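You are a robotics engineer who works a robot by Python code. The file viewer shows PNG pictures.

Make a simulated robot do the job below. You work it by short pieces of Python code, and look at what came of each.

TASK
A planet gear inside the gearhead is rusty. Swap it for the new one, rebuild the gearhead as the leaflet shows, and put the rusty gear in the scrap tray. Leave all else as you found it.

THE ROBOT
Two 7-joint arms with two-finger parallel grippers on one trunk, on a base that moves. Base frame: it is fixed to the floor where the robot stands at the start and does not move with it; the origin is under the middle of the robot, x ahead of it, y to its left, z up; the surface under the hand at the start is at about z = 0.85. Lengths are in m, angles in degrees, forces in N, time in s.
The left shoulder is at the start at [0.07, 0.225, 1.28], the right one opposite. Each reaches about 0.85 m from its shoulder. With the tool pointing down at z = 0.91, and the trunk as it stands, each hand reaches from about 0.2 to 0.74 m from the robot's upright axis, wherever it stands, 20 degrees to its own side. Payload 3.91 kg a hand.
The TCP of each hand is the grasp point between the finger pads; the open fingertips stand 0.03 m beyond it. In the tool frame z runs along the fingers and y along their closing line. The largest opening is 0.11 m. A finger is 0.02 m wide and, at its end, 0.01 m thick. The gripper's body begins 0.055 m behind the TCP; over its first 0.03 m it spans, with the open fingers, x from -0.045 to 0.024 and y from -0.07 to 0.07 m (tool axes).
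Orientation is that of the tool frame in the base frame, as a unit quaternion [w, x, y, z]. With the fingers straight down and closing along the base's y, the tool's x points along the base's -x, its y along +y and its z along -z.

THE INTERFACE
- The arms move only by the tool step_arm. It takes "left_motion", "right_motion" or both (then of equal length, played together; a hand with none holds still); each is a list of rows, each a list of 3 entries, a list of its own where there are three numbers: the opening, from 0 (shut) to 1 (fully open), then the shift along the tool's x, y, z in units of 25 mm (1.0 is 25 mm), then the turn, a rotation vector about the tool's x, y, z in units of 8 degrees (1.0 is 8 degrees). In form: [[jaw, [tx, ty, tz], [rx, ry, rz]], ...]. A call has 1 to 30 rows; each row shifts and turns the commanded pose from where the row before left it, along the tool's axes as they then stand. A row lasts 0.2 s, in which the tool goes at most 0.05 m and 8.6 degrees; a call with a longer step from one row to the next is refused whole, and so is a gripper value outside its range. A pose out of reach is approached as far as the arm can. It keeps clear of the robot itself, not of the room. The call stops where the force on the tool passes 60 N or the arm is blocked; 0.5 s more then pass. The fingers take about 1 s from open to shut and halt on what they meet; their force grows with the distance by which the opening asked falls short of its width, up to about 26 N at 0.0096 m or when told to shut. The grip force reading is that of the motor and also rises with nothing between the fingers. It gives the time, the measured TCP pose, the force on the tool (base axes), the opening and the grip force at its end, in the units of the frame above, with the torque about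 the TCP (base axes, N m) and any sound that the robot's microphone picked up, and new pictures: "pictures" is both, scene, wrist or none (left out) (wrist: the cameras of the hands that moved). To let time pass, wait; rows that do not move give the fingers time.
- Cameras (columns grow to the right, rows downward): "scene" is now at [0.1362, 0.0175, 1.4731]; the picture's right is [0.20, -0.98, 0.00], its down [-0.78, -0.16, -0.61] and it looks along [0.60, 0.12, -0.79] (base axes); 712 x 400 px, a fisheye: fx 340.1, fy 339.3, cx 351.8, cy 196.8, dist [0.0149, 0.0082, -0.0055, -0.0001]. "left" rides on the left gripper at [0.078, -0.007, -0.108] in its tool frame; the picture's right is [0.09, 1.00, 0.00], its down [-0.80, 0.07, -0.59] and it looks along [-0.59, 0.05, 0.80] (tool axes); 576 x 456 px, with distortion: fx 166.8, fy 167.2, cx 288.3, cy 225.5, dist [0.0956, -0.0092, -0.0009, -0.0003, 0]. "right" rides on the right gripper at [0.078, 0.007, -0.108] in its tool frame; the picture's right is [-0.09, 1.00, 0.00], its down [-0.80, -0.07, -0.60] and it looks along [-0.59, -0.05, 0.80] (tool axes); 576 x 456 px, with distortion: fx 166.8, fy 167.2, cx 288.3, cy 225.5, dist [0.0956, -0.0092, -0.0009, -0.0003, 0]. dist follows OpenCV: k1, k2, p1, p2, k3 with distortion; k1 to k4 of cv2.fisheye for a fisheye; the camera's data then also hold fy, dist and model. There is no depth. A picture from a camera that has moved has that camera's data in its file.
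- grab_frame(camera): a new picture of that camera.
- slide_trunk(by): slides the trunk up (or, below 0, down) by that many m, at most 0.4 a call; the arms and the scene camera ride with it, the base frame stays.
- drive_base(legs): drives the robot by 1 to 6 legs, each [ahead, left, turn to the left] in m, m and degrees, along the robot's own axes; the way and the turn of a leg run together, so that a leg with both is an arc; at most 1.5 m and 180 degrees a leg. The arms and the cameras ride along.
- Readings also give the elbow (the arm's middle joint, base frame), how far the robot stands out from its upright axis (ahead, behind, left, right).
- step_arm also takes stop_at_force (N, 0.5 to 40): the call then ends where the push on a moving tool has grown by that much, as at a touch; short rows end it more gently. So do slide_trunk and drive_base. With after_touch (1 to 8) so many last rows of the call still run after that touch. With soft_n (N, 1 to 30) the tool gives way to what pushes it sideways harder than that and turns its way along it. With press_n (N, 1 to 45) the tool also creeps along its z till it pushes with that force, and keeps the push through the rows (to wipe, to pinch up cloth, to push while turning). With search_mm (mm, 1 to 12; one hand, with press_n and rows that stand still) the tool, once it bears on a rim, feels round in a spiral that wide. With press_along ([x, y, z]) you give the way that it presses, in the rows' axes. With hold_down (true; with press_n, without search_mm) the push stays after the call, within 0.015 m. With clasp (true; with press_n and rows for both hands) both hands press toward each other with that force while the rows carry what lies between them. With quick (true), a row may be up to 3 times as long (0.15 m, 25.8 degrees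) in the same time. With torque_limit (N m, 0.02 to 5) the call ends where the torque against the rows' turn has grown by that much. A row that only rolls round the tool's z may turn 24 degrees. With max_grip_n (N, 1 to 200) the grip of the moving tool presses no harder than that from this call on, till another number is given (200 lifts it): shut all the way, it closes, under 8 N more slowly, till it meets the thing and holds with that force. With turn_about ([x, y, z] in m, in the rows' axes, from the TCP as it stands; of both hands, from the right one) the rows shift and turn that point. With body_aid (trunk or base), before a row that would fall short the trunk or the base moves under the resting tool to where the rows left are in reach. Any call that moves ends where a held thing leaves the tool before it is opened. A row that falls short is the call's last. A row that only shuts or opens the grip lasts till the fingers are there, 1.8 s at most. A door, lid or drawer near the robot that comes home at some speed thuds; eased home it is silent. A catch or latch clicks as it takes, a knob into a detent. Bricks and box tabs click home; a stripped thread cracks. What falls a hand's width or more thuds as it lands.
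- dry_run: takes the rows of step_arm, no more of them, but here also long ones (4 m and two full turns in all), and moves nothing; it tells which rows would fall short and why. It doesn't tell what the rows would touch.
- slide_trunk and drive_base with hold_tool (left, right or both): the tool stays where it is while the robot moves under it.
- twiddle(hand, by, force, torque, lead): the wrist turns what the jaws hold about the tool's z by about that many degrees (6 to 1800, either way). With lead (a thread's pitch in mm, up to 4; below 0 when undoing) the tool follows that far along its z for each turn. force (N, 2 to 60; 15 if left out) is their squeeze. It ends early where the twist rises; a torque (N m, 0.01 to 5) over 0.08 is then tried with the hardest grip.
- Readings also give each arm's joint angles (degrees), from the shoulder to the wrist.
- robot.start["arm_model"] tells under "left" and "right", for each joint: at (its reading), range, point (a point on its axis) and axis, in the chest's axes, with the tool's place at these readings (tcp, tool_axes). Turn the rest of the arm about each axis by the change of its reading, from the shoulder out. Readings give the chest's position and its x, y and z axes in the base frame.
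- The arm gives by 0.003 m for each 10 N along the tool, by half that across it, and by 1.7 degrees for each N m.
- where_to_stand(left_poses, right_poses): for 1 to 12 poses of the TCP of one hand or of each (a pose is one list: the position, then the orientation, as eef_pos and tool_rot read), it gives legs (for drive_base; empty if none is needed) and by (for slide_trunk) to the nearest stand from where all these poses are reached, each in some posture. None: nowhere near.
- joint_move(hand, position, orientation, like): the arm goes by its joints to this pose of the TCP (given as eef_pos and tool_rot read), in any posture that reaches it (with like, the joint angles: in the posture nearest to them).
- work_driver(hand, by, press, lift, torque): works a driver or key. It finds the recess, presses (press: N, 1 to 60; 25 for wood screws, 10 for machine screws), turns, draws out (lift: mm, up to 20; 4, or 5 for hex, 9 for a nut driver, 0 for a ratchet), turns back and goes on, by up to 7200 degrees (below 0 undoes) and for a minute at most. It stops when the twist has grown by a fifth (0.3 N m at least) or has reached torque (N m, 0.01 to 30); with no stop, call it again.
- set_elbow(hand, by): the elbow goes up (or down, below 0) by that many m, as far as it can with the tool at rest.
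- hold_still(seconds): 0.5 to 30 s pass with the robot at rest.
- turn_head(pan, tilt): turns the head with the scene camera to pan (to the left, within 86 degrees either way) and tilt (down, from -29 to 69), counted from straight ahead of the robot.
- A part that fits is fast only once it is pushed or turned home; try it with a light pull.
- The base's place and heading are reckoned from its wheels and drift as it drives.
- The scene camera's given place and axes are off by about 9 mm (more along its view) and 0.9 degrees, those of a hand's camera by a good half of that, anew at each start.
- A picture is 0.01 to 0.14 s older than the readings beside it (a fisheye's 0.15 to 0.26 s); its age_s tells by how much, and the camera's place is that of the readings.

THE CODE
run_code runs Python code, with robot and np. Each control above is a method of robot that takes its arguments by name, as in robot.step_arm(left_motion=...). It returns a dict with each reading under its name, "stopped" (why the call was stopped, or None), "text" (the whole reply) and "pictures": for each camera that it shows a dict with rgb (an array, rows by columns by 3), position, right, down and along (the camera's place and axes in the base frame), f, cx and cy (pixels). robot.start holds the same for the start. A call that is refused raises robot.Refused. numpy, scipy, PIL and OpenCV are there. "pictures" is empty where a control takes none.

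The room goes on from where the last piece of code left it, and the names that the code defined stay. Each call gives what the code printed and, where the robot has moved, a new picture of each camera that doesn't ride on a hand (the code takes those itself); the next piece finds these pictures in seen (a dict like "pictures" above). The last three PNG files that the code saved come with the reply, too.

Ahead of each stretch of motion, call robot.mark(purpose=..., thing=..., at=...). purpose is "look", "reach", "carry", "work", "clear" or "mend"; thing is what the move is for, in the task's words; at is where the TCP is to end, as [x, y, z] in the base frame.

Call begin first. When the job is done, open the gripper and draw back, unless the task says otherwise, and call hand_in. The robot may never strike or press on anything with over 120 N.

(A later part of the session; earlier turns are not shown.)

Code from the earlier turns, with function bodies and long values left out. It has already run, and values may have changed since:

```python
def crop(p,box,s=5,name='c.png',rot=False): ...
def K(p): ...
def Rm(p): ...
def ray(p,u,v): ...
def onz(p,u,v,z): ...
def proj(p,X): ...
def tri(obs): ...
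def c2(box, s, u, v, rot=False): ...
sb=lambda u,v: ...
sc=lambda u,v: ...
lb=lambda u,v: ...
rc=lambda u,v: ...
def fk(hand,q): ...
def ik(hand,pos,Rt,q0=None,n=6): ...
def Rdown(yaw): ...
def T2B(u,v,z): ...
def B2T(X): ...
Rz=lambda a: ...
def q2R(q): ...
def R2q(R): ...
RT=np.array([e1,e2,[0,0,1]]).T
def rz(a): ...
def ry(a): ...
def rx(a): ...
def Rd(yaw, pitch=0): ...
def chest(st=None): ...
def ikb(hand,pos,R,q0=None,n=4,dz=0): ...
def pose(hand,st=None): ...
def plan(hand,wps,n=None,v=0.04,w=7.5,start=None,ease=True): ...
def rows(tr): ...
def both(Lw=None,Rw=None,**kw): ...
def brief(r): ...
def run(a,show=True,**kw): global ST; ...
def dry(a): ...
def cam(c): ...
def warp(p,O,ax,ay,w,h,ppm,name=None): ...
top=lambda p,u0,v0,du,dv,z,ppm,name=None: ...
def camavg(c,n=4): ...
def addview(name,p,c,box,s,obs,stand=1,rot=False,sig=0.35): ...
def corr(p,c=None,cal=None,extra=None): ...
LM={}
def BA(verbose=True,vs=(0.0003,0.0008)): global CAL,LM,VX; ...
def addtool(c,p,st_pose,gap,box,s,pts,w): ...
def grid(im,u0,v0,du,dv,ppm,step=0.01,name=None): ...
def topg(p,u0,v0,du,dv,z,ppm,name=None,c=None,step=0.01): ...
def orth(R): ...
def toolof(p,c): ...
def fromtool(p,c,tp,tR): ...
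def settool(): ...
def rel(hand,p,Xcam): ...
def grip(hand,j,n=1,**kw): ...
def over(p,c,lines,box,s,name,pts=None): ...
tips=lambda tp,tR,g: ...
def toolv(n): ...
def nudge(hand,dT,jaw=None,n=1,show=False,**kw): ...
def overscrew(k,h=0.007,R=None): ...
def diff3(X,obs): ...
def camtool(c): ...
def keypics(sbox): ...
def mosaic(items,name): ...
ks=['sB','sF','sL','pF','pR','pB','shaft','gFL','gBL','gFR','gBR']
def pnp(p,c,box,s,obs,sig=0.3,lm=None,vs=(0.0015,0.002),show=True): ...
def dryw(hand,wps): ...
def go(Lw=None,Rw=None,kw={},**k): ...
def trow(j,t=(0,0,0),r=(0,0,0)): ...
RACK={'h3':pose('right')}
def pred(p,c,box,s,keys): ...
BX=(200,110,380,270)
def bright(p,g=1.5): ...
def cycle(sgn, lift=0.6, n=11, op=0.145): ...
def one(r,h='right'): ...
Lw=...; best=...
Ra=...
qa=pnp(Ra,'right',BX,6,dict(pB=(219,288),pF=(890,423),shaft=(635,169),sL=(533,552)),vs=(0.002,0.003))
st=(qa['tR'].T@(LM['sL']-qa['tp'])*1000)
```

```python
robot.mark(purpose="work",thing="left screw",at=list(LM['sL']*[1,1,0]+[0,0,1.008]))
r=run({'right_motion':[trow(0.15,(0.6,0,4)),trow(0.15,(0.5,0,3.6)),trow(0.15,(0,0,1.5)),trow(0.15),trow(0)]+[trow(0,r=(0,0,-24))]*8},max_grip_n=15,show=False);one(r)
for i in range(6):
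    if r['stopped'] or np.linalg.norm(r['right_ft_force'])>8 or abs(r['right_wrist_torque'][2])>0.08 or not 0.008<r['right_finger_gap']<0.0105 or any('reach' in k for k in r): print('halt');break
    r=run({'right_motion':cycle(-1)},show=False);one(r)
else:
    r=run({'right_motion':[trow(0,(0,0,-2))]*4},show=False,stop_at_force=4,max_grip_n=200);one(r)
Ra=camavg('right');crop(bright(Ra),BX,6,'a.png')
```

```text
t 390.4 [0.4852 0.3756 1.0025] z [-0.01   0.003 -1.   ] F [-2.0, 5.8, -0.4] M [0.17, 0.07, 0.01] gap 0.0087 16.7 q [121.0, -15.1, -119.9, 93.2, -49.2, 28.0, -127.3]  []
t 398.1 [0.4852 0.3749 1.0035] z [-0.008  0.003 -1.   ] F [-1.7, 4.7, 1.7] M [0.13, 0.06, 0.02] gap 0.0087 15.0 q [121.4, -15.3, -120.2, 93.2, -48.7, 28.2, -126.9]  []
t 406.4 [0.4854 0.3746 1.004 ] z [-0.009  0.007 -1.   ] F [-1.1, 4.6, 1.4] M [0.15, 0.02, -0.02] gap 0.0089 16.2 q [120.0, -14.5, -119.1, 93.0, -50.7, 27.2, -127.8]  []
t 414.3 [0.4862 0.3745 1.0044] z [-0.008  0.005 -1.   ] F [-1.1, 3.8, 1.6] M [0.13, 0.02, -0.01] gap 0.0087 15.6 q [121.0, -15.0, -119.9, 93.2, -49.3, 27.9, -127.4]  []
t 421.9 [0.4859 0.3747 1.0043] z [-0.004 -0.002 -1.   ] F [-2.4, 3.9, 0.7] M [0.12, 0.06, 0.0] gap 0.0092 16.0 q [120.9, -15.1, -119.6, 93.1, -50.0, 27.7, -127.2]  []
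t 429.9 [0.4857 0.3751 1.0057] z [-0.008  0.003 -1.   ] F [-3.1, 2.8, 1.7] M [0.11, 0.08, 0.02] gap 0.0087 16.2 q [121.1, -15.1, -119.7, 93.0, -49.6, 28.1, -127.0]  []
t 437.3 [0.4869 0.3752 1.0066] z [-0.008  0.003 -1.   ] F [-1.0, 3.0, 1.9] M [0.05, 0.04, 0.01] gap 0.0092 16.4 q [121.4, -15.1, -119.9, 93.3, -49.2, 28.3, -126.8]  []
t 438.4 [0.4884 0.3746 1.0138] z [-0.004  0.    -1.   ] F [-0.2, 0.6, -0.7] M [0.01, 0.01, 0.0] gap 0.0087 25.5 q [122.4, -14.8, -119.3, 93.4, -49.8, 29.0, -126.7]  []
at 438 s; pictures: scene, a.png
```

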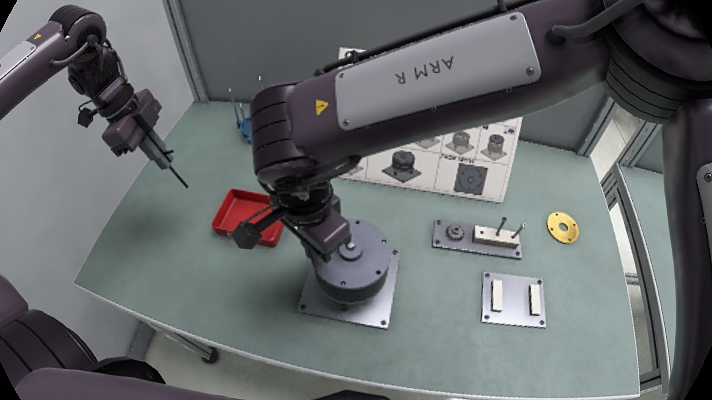

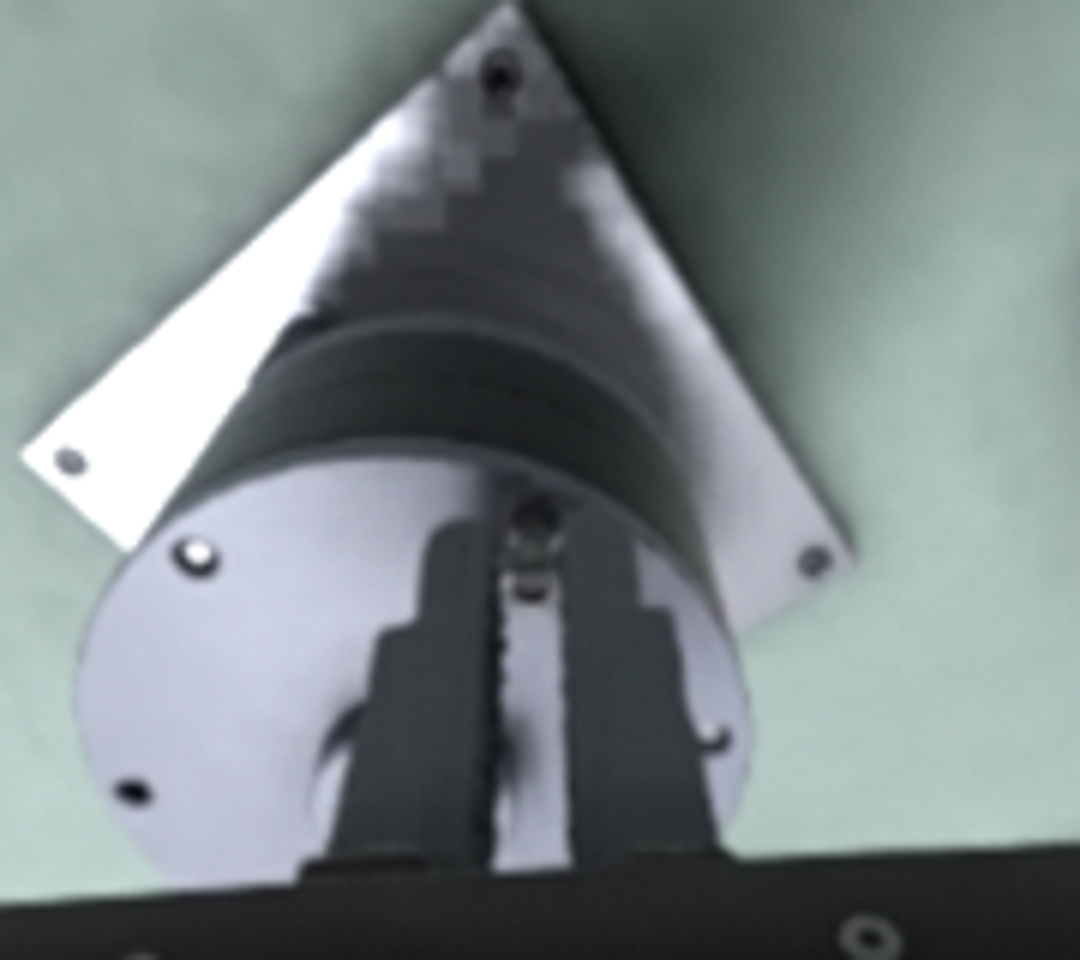

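```python
p0,R0=pose('right');g=LM['h1']+[0,0,0.1005+0.004]+T2B(-0.0005,0.0005,0)
top_=np.r_[p0[:2]-T2B(0.0012,0,0)[:2],1.088]
robot.mark(purpose="carry",thing="left screw",at=list(g))
r=go(Rw=[(top_,R0,0,0.016),(T2B(0.495,0.36,1.115),Rd(-45),0),(T2B(0.56,0.24,1.115),Rd(-80),0),(g+[0,0,0.04],Rd(-120),0),(g,None,0,0.015)])
Ra=camavg('right');Sa=camavg('scene')
mosaic([(Ra,(255,150,325,230),9),(Sa,(455,180,525,260),9)],'a.png');crop(Ra,(170,60,410,270),4,'b.png')
```

```text
left T [0.5713 0.6788 1.0905] z [ 0.034 -0.256 -0.966] x [-0.134  0.957 -0.259] F [0.0, 0.5, -0.7] M [-0.01, 0.03, -0.01] gap 0.0048 gf 26.1 q [141.9, 70.4, -142.9, 90.5, -80.8, 29.1, 23.5]
right T [0.6493 0.0697 0.9909] z [-0.    -0.003 -1.   ] x [ 0.5    0.866 -0.003] F [-0.2, -0.3, 0.8] M [0.04, 0.02, -0.02] gap 0.0088 gf 26.3 q [110.3, 28.0, -125.9, 87.3, -64.9, 18.8, -92.6]
t 443.0 chest z 1.2777 {"right joints allow a turn about the tool's z of": [270.0, -90.0]}
at 443 s; pictures: scene, a.png, b.png
```

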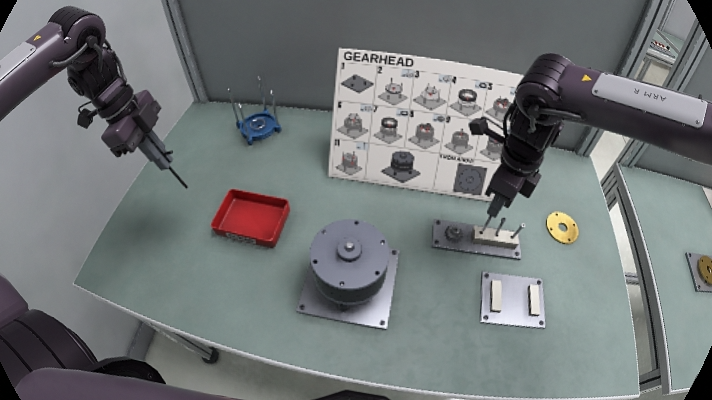

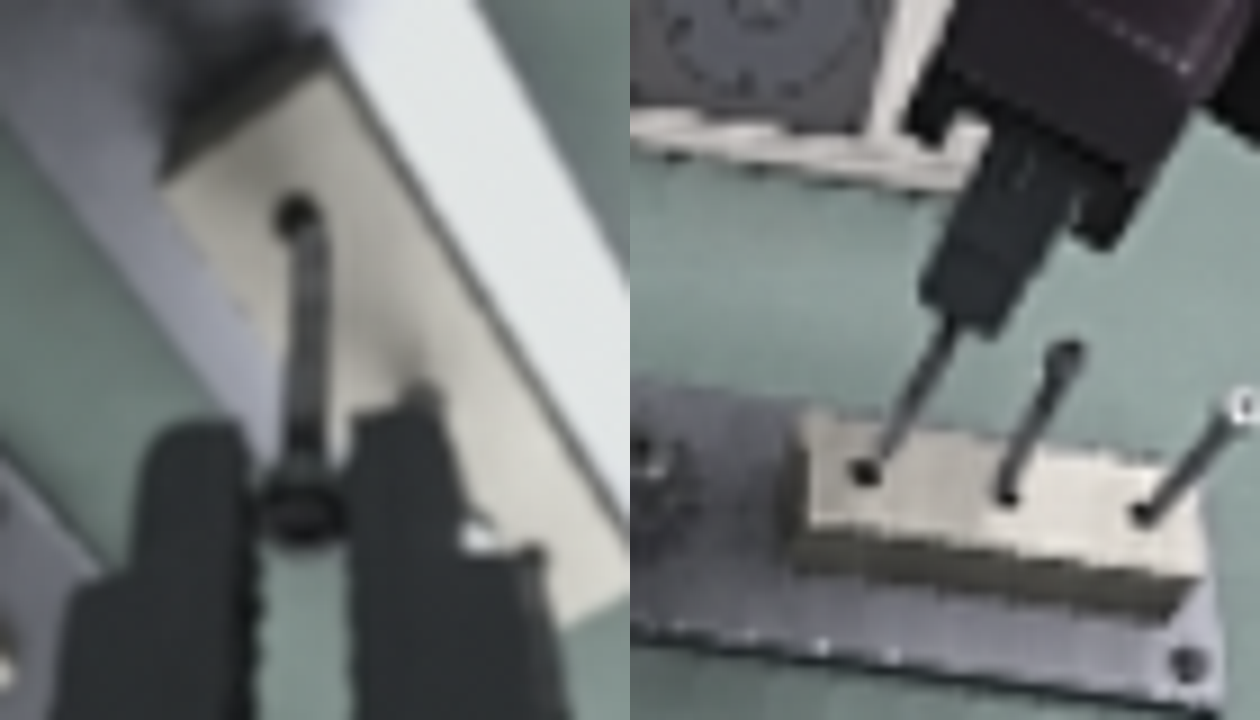

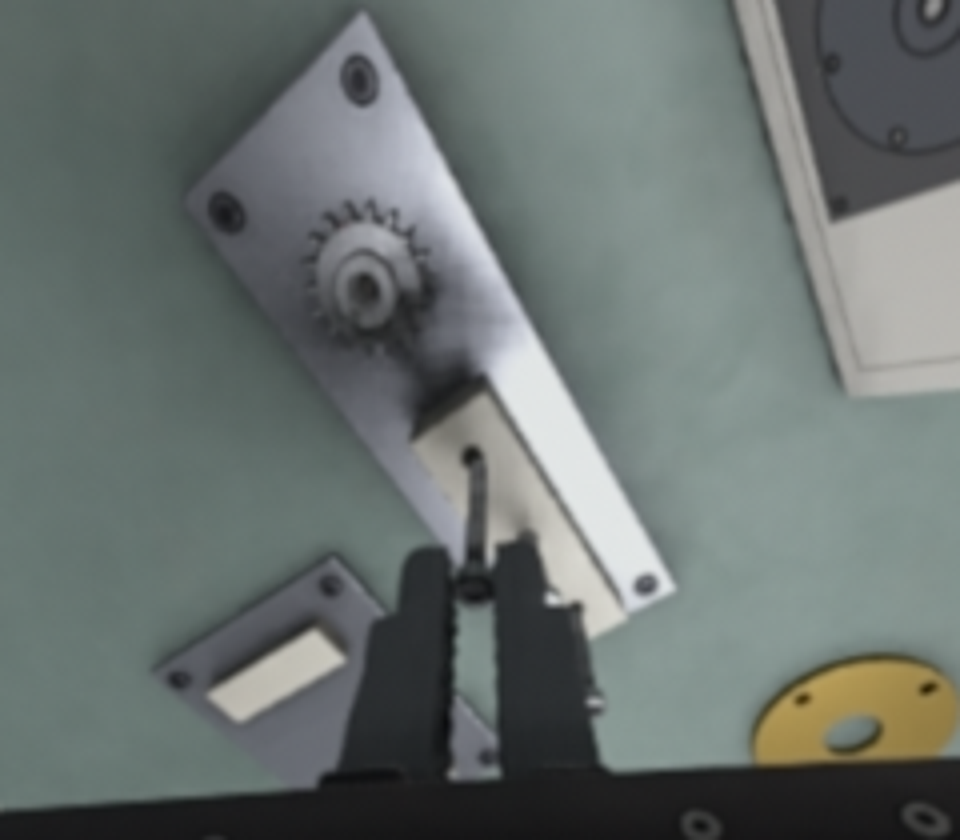

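```python
GP2=pnp(Ra,'right',(170,60,410,270),4,dict(h1=(471,455),rFL=(227,213),rBL=(359,80),kBL=(331,585),kFL=(180,680),kBR=(487,757),gear=(364,289)))
qa=GP2
print('h1 in tool',(qa['tR'].T@(LM['h1']-qa['tp'])*1000).round(1))
d=diff3(LM['h1'],[(Ra,'right',9,(296,215),(313,245)),(Sa,'scene',9,(235,472),(256,452))])
dt=-(qa['tR'].T@(RT@np.array([d[0],d[1],0])))*1000;print(dt)
r=run({'right_motion':[trow(0,(dt[0]*.7,dt[1]*.7,2.5)),trow(0,(dt[0]*.3,dt[1]*.3,3))]+[trow(0,(0,0,2))]*4+[trow(0,(0,0,4))]*3+[trow(0,(0,0,2.5))]*5},stop_at_force=3,show=False);one(r)
Ra=camavg('right');Sa=camavg('scene')
mosaic([(Ra,(255,150,325,230),9),(Sa,(455,180,525,260),9)],'a.png')
```

```text
pnp res [0.5, 0.3, 0.0, -0.4, -0.3, 0.1, -0.1, -0.0, -0.1, -0.2, 0.1, -0.1, 0.0, 0.2] d mm [ 0.4 -0.1  1.3] TCP [0.6502 0.0688 0.9936]
h1 in tool [  2.3  -0.6 108.4]
offset mm [ 1.2 -2.7  7.6] res px [ 0.   0.  -0.1 -0. ]
[ 1.79466766e+00 -2.36611315e+00  2.50210694e-04]
t 446.0 [0.6496 0.0735 0.961 ] z [-0.002 -0.001 -1.   ] F [-0.3, -0.5, -0.3] M [-0.01, 0.0, 0.01] gap 0.0088 25.6 q [106.7, 27.0, -126.4, 85.9, -62.4, 16.6, -92.3] stopped in row 13 (right hand): the force on the tool changed by as much as was asked; the commanded pose now lies on the row's line, as far along as the tool got []
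at 446 s; pictures: scene, a.png
```

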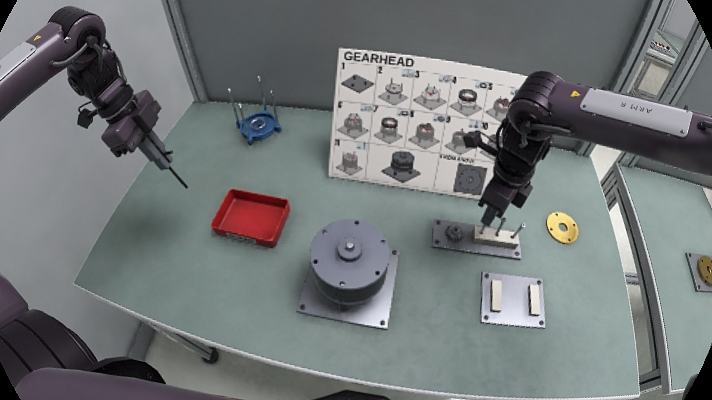

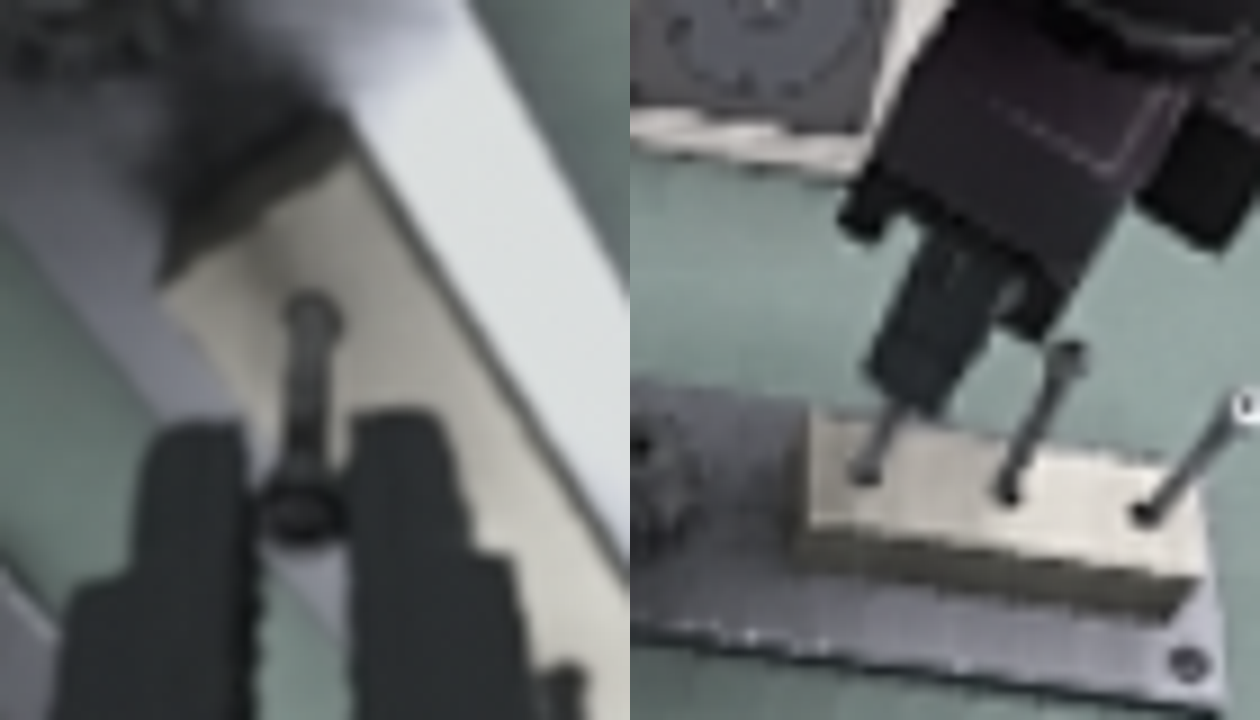

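```python
RACK['h1']=pose('right')
C=np.mean([LM[k] for k in ['pF','pR','pB','sF','sL','sB']],0);C[2]=0.9723;print(B2T(C),B2T(LM['shaft']))
robot.mark(purpose="clear",thing="left screw",at=list(pose('right')[0]+[0,0,0.02]))
r=run({'right_motion':[trow(0.17)]},show=False)
p0,R0=pose('right');g=C*[1,1,0]+[0,0,1.022]
robot.mark(purpose="reach",thing="lid",at=list(g))
r=go(Rw=[(p0+[0,0,0.02],R0,0.17,0.02),(T2B(0.60,0.17,1.05),Rd(-120.8),0.4),(g+[0,0,0.025],None,0.48),(g,None,0.48,0.015)])
Ra=camavg('right');BX2=(150,40,430,270);crop(bright(Ra,1.3),BX2,4,'a.png');pred(Ra,'right',BX2,4,ks+['hF','hB','hL'])
```

```text
[0.51434161 0.32341319 0.9723    ] [0.51442856 0.32362371 0.9961409 ]
left T [0.5714 0.6791 1.0905] z [ 0.036 -0.257 -0.966] x [-0.133  0.956 -0.26 ] F [1.1, 0.1, 1.1] M [0.04, -0.03, -0.02] gap 0.0048 gf 26.0 q [141.9, 70.3, -142.8, 90.6, -80.8, 29.1, 23.8]
right T [0.5127 0.324  1.0225] z [ 0.004  0.001 -1.   ] x [0.509 0.861 0.003] F [-0.3, 0.1, -0.5] M [-0.01, 0.01, -0.01] gap 0.0528 gf 0.1 q [111.5, -1.8, -109.9, 95.2, -67.5, 19.2, -52.7]
t 449.8 chest z 1.2774 {"right joints allow a turn about the tool's z of": [230.0, -130.0]}
{'sB': [772, 496], 'sF': [573, 800], 'sL': [330, 531], 'pF': [392, 724], 'pR': [741, 702], 'pB': [535, 361], 'shaft': [557, 667], 'gFL': [271, 433], 'gBL': [622, 100], 'gFR': [515, 715], 'gBR': [813, 541], 'hF': [572, 790], 'hB': [766, 489], 'hL': [336, 523]}
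at 450 s; pictures: scene, a.png
```

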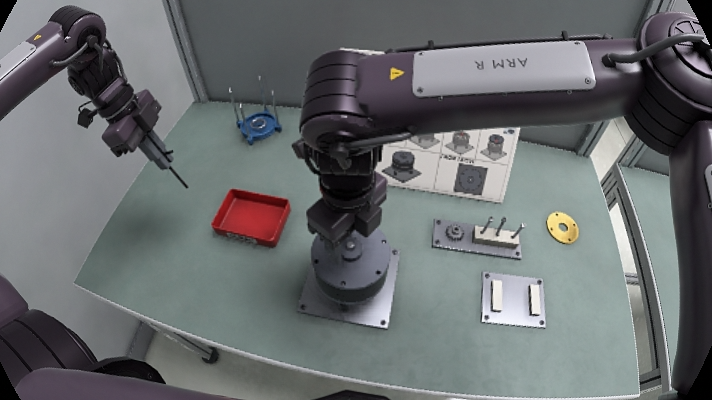

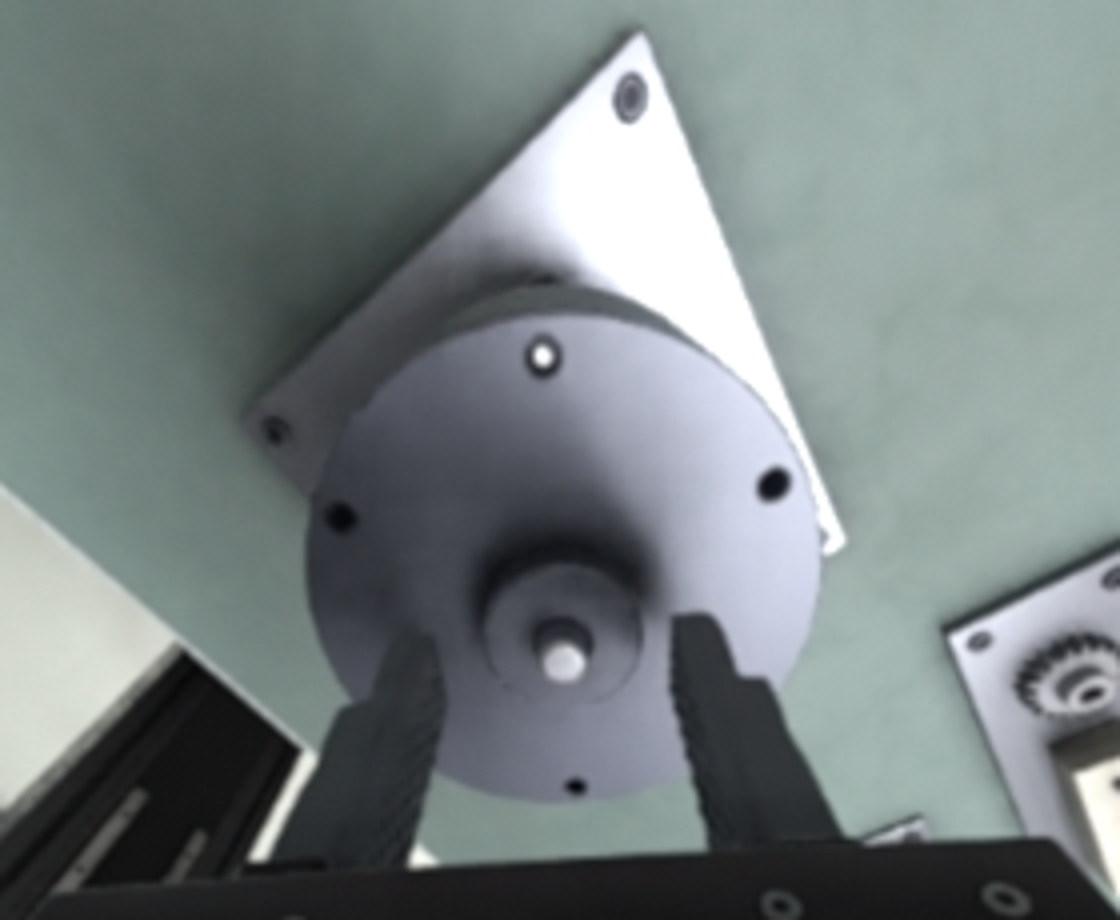

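```python
qa=pnp(Ra,'right',BX2,4,dict(gFL=(275,431),gBL=(630,97),pB=(542,356),hL=(341,518),hB=(773,484),hF=(575,787),shaft=(563,662),rFL=(979,641),gear=(1091,695)),vs=(0.002,0.003))
st=(qa['tR'].T@(C-qa['tp'])*1000);print(B2T(qa['tR'][:,2]),st.round(1))
dz=st[2]-32
r=run({'right_motion':[trow(0.44,(st[0]*.6,st[1]*.6,dz*.35)),trow(0.42,(st[0]*.4,st[1]*.4,dz*.45)),trow(0.42,(0,0,dz*.2)),trow(0.42),trow(0)]},show=False);one(r)
LID0=camavg('right');crop(bright(LID0,1.3),BX2,4,'a.png');LIDP=pose('right')
```

```text
pnp res [0.1, -0.3, -0.6, -0.1, 0.0, -0.1, 0.2, 0.1, -0.1, 0.2, 0.3, -0.1, -0.0, 0.0, -0.0, 0.3, 0.1, -0.1] d mm [-1.7  0.4  0.6] TCP [0.5124 0.3238 1.0246]
[ 8.78844461e-04  1.87084763e-03 -9.99997864e-01] [ 0.6  1.9 52.3]
t 451.8 [0.5143 0.3258 1.0023] z [ 0.004  0.001 -1.   ] F [-1.3, -0.1, 2.0] M [0.19, 0.06, 0.16] gap 0.0382 26.3 q [109.3, -2.7, -111.7, 94.0, -66.2, 17.2, -53.1]  [('right_mean force', [-0.42, 0.4, 1.02])]
at 452 s; pictures: scene, a.png
```

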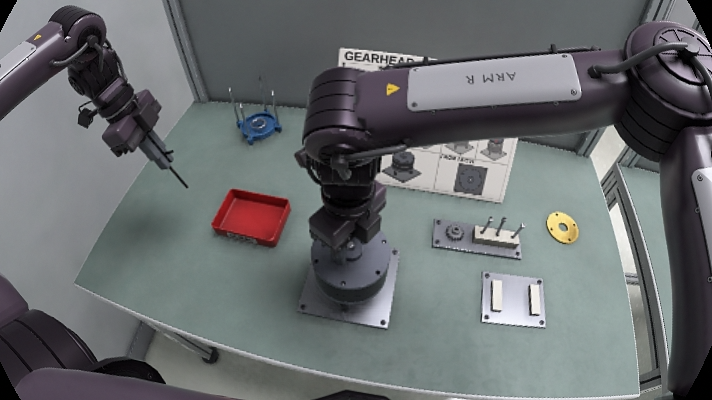

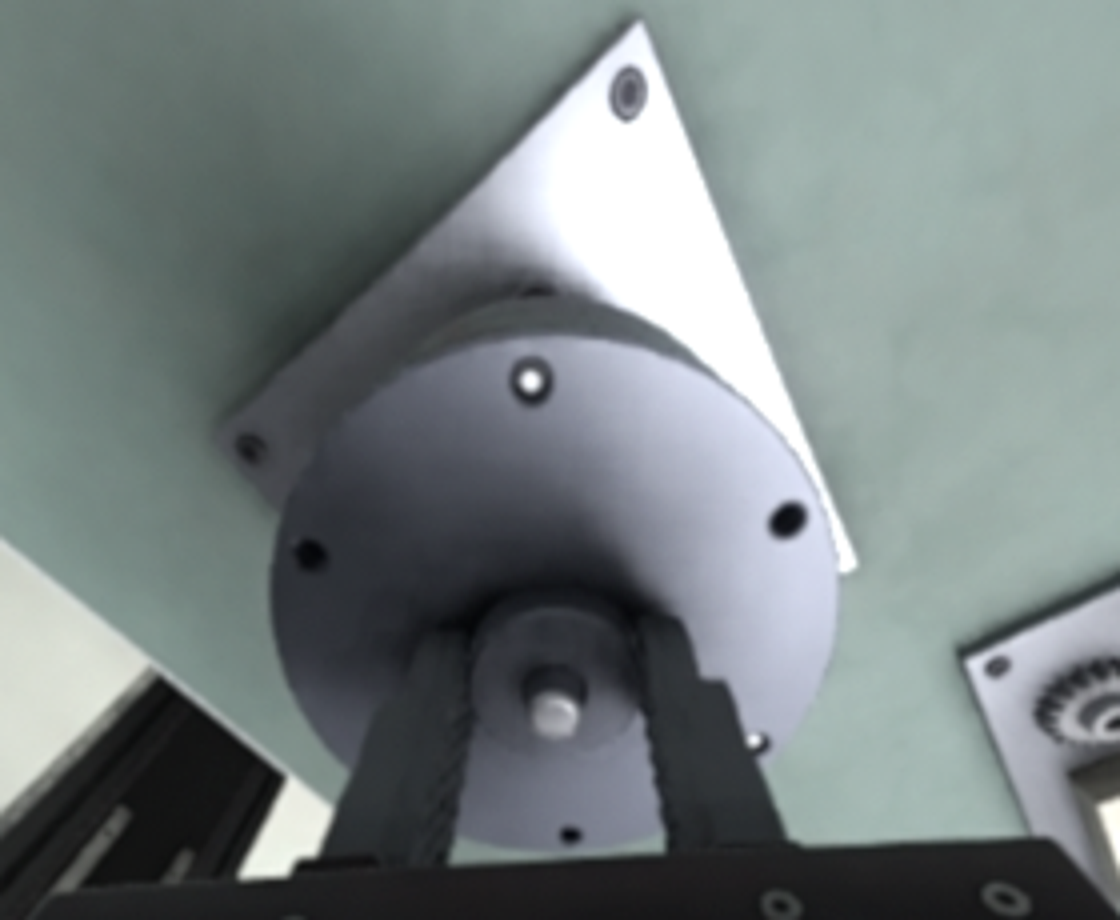

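```python
robot.mark(purpose="carry",thing="lid",at=list(T2B(0.48,0.153,0.89)))
r=run({'right_motion':[trow(0,(0,0,-2))]*3+[trow(0,(0,0,-5))]*8},stop_at_force=14,show=False);one(r)
Ra=camavg('right');La=camavg('left');Sa=camavg('scene')
crop(bright(Ra,1.3),BX2,4,'a.png');mosaic([(La,(200,160,330,270),6),(Sa,(295,200,405,310),6)],'b.png')
```

```text
t 454.5 [0.5148 0.3241 1.0474] z [ 0.003 -0.003 -1.   ] F [0.3, -0.1, -2.7] M [-0.03, 0.0, -0.01] gap 0.0382 25.8 q [113.9, -1.0, -107.6, 95.3, -69.9, 21.7, -53.0]  []
at 455 s; pictures: scene, a.png, b.png
```

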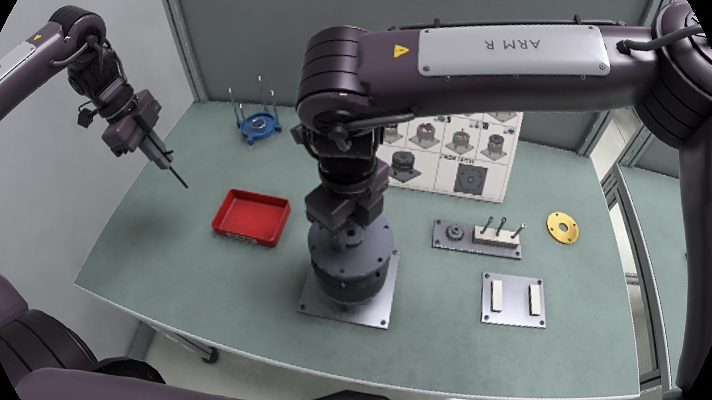

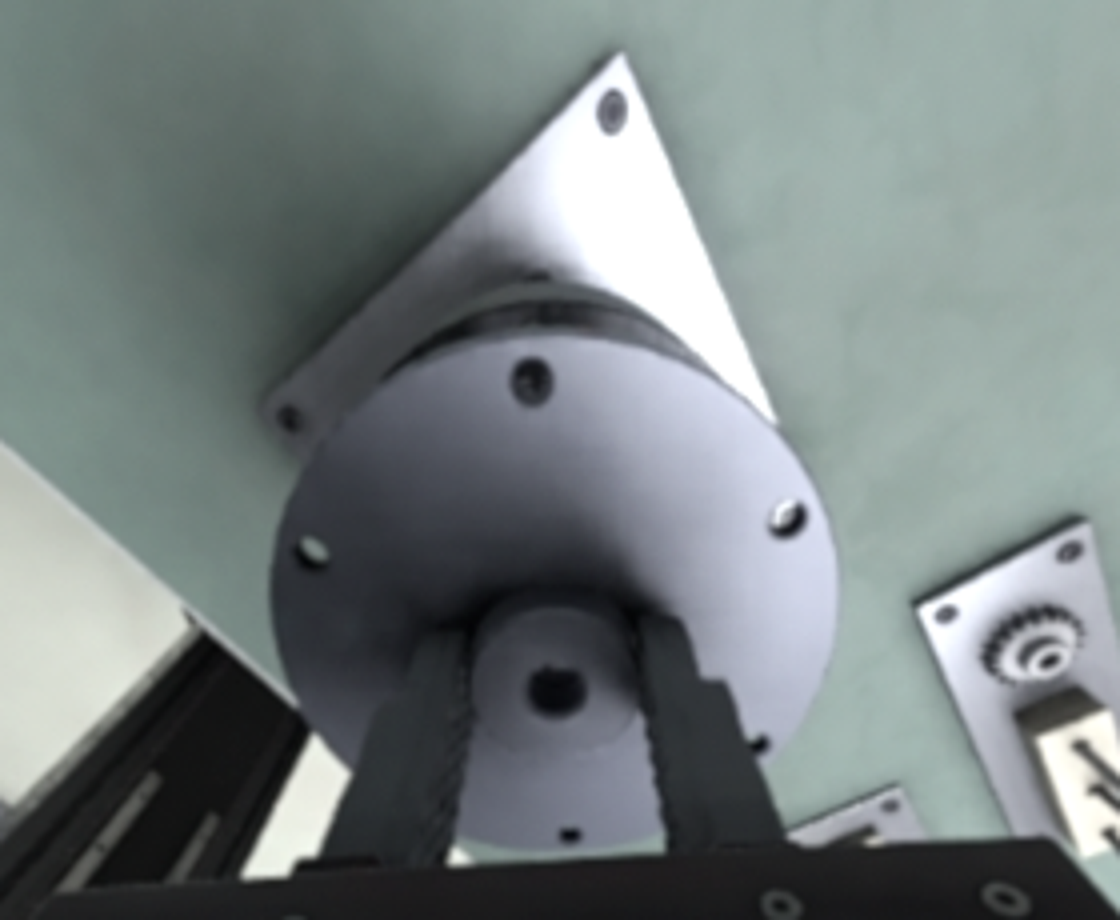

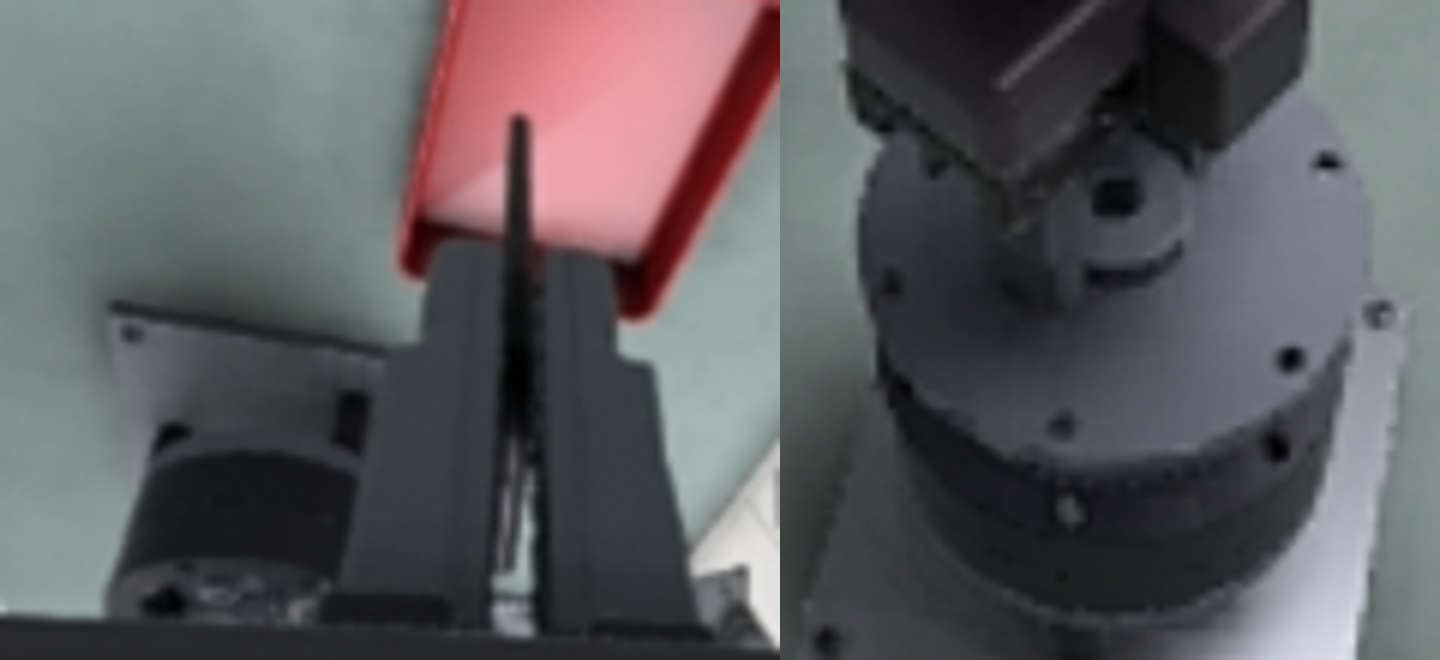

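```python
p0,R0=pose('right');g=T2B(0.435,0.14,0.898)
r=go(Rw=[(T2B(0.50,0.29,1.06),Rd(-125),0),(T2B(0.445,0.16,1.04),Rd(-145),0),(g+[0,0,0.06],Rd(-150),0),(g,None,0,0.025)],kw={})
r=run({'right_motion':[trow(0,(0,0,2.5))]*7},stop_at_force=4,show=False);one(r)
Sa=camavg('scene');Ra=camavg('right');LID1=Ra
crop(Sa,(295,205,405,315),9,'a.png');crop(bright(Ra,1.3),BX2,4,'b.png')
```

```text
left T [0.5715 0.6788 1.0904] z [ 0.034 -0.256 -0.966] x [-0.134  0.957 -0.259] F [-1.3, -0.2, -1.4] M [-0.01, -0.01, 0.01] gap 0.0048 gf 26.1 q [141.7, 70.3, -142.9, 90.4, -80.7, 29.2, 23.6]
right T [0.4365 0.1424 0.8973] z [ 0.002  0.001 -1.   ] x [0.863 0.505 0.002] F [-0.3, 0.2, -3.1] M [0.02, -0.01, 0.01] gap 0.0382 gf 25.7 q [98.7, 28.7, -125.0, 123.5, -59.6, -10.0, -31.0]
t 457.9 chest z 1.278 {"right joints allow a turn about the tool's z of": [210.0, -150.0]}
t 459.5 [0.4376 0.1415 0.8891] z [ 0.002  0.001 -1.   ] F [0.9, -0.2, -1.0] M [-0.03, 0.01, -0.01] gap 0.038 26.0 q [97.5, 28.3, -125.5, 122.2, -58.9, -10.9, -31.9] stopped in row 6 (right hand): the force on the tool changed by as much as was asked; the commanded pose now lies on the row's line, as far along as the tool got []
at 460 s; pictures: scene, a.png, b.png
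```

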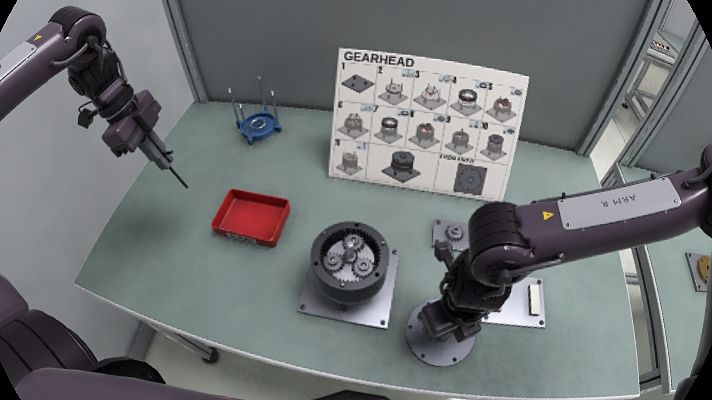

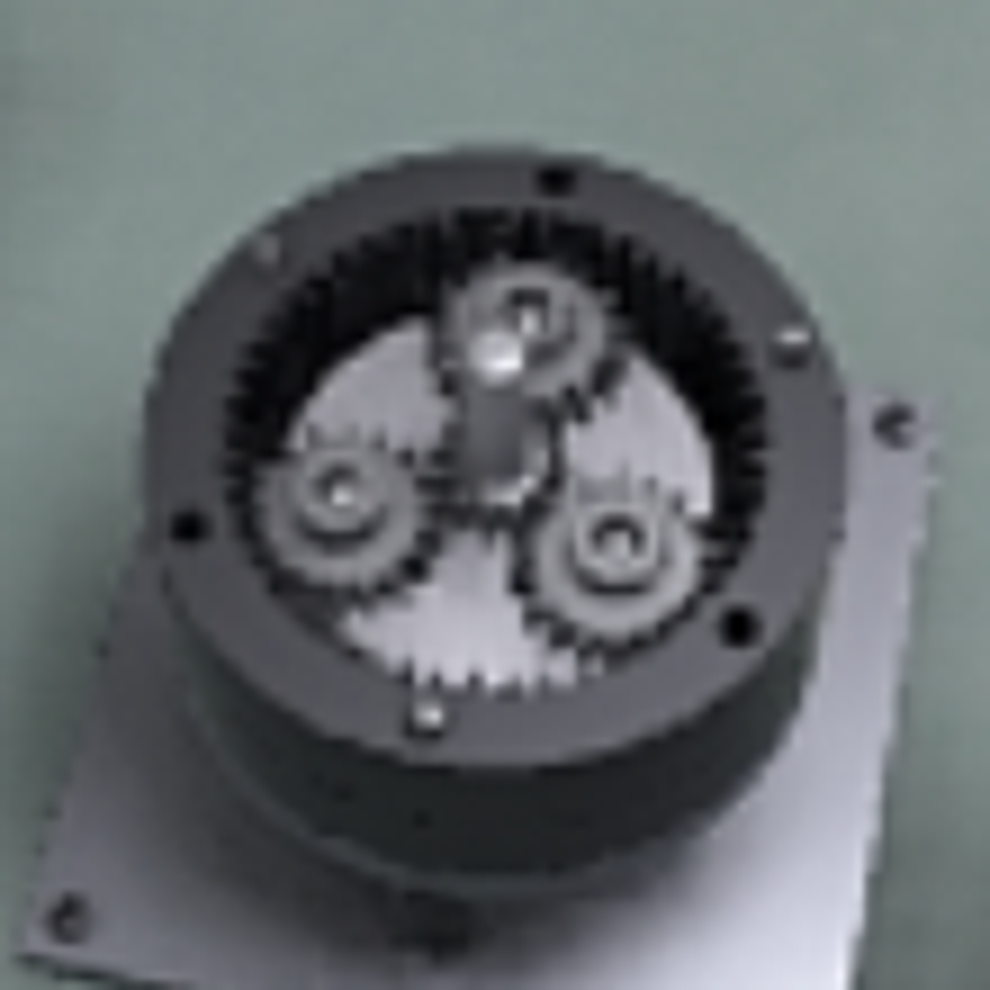

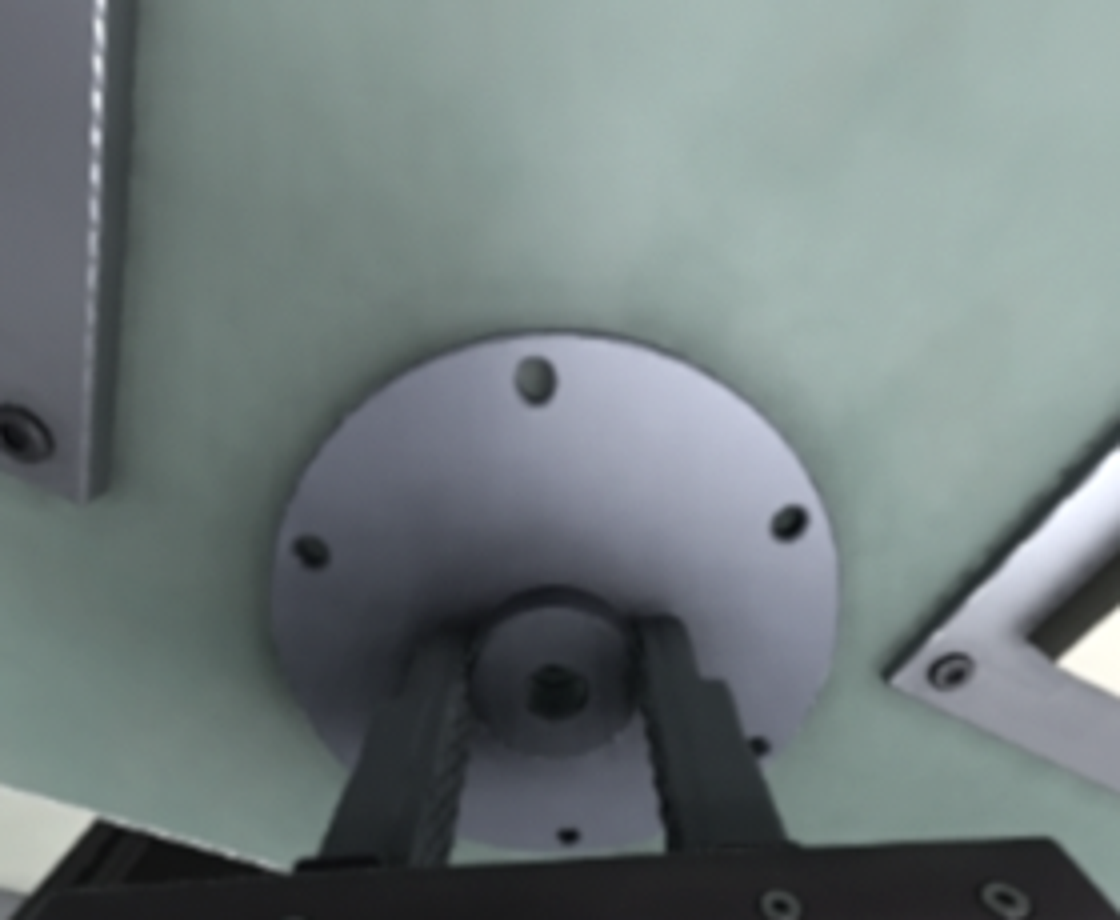

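```python
LIDT=pose('right')
robot.mark(purpose="clear",thing="lid",at=list(pose('right')[0]+[0,0,0.03]))
r=run({'right_motion':[trow(0.44)]},show=False)
LID2=camavg('right')
p0,R0=pose('right');g=C*[1,1,0]+[0,0,1.04]
robot.mark(purpose="reach",thing="sun shaft",at=list(g))
r=go(Rw=[(p0+[0,0,0.03],R0,0.44,0.02),(T2B(0.46,0.17,1.03),Rd(-155),0.44),(T2B(0.50,0.28,1.055),Rd(-175),0.3),(g,Rd(-180),0.2,0.025)])
Ra=camavg('right',8);Sa=camavg('scene',8);UP1=Ra;UPS=Sa
crop(bright(Ra,1.3),(200,110,380,270),6,'a.png');crop(Sa,(295,205,405,315),9,'b.png')
```

```text
left T [0.5715 0.6789 1.0906] z [ 0.036 -0.257 -0.966] x [-0.133  0.956 -0.26 ] F [-0.8, -0.1, 0.2] M [-0.02, 0.03, 0.0] gap 0.0048 gf 26.3 q [141.7, 70.3, -142.9, 90.7, -80.6, 29.0, 23.9]
right T [0.5139 0.3218 1.0409] z [ 0.001  0.004 -1.   ] x [1.    0.    0.001] F [0.2, -0.7, 0.2] M [0.02, 0.02, 0.03] gap 0.0217 gf 0.1 q [111.1, -0.1, -106.4, 95.4, -71.3, 19.2, 5.3]
t 463.3 chest z 1.2804 {"right joints allow a turn about the tool's z of": [170.0, -200.0]}
at 463 s; pictures: scene, a.png, b.png
```

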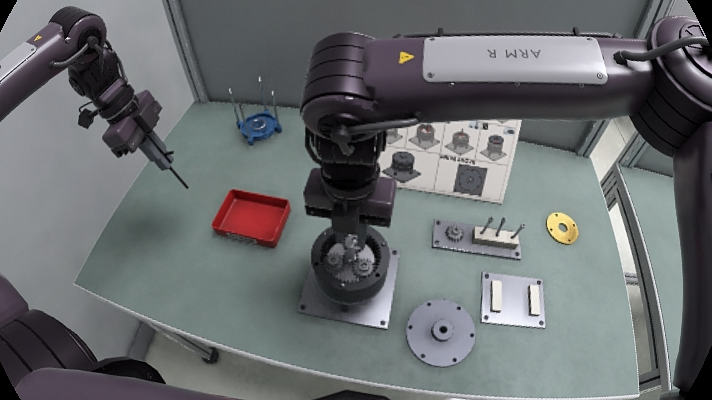

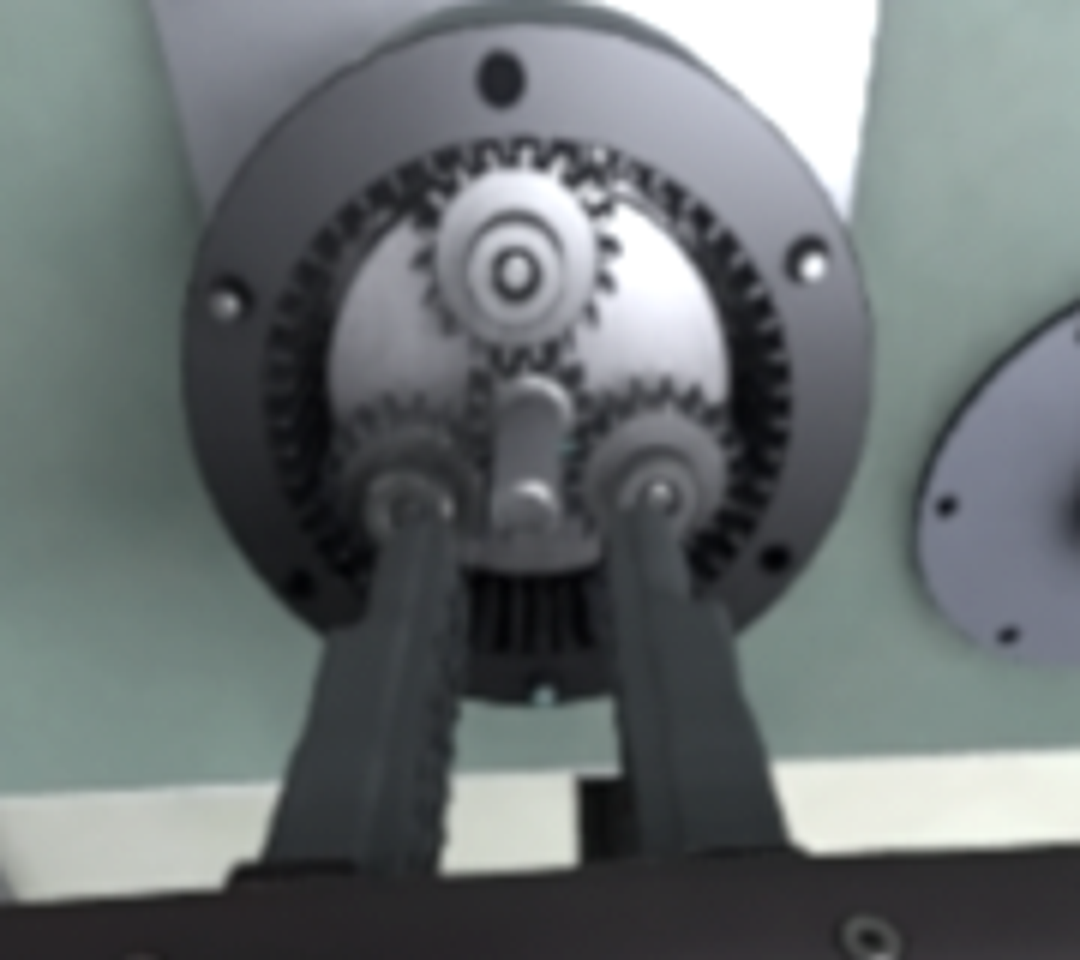

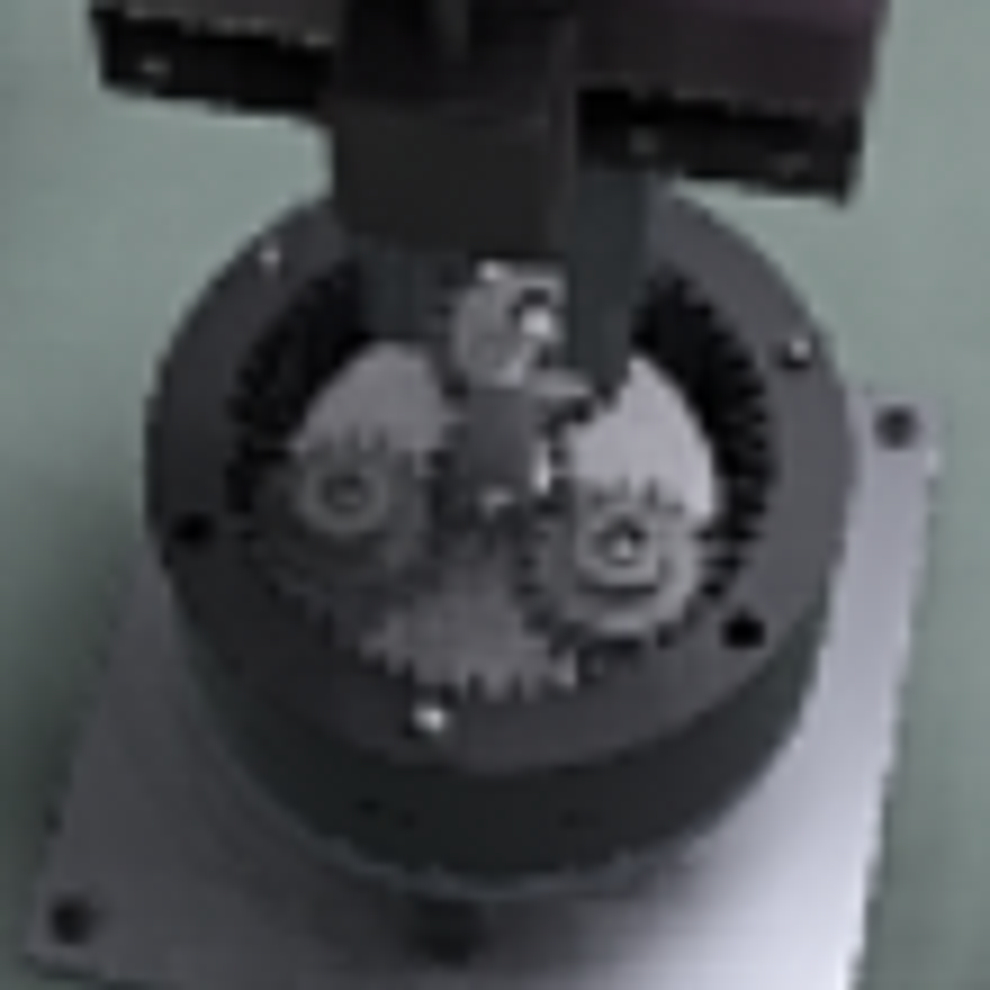

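```python
for k in 'FLB': LM['r'+k+'h']=LM['s'+k]*[1,1,0]+[0,0,0.9663]
BX=(200,110,380,270)
qa=pnp(UP1,'right',BX,6,dict(rBh=(501,79),rLh=(299,583),rFh=(775,558),shaft=(528,503)),vs=(0.002,0.003))
crop(bright(UP1,1.3),(150,40,430,270),4,'a.png');pred(UP1,'right',(150,40,430,270),4,ks+['rFL','rBL','kFL','kBL'])
qs=pnp(UPS,'scene',(295,205,405,315),9,dict(gFL=(67,919),gBR=(897,426),rLh=(192,527),rFh=(745,633)))
for nm,a,b in [('planetB hub',(515,274),(535,315)),('planetF hub',(657,497),(622,540)),('planetL hub',(408,505),(345,490)),('pinB top',(226,305),(270,252)),('pinR top',(812,268),(797,345))]:
    X,e=tri([(qa,*c2(BX,6,*a)),(qs,*c2((295,205,405,315),9,*b))]);print(nm,B2T(X).round(4),(B2T(X-C)*1000).round(1),e)
```

```text
pnp res [0.1, -0.1, 0.3, -0.0, 0.1, -0.4, -0.8, 0.8] d mm [-2.1  1.5  2.8] TCP [0.5121 0.322  1.0451]
{'sB': [532, 354], 'sF': [724, 680], 'sL': [394, 698], 'pF': [561, 755], 'pR': [742, 471], 'pB': [347, 498], 'shaft': [548, 632], 'gFL': [408, 652], 'gBL': [314, 259], 'gFR': [719, 636], 'gBR': [764, 219], 'rFL': [1110, -25], 'rBL': [1225, -386], 'kFL': [1223, 506], 'kBL': [1395, 208]}
pnp res [0.2, -0.1, -0.1, 0.1, 0.0, 0.3, -0.1, -0.4] d mm [ 0.7 -0.2 -0.7] TCP 
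planetB hub [0.5439 0.3224 0.9639] [29.6 -1.  -8.4] [array([ 0.5, -0.1]), array([-0.3, -0. ])]
planetF hub [0.4993 0.2975 0.9645] [-15.1 -25.9  -7.8] [array([ 0.1, -0. ]), array([-0.1, -0. ])]
planetL hub [0.5008 0.3493 0.9632] [-13.6  25.9  -9.1] [array([-0.,  0.]), array([0., 0.])]
pinB top [0.5441 0.3733 0.9712] [29.8 49.9 -1.1] [array([ 0.2, -0. ]), array([-0.1, -0. ])]
pinR top [0.5422 0.2718 0.9707] [ 27.8 -51.6  -1.6] [array([ 0.1, -0. ]), array([-0.1,  0. ])]
at 463 s; pictures: a.png
```

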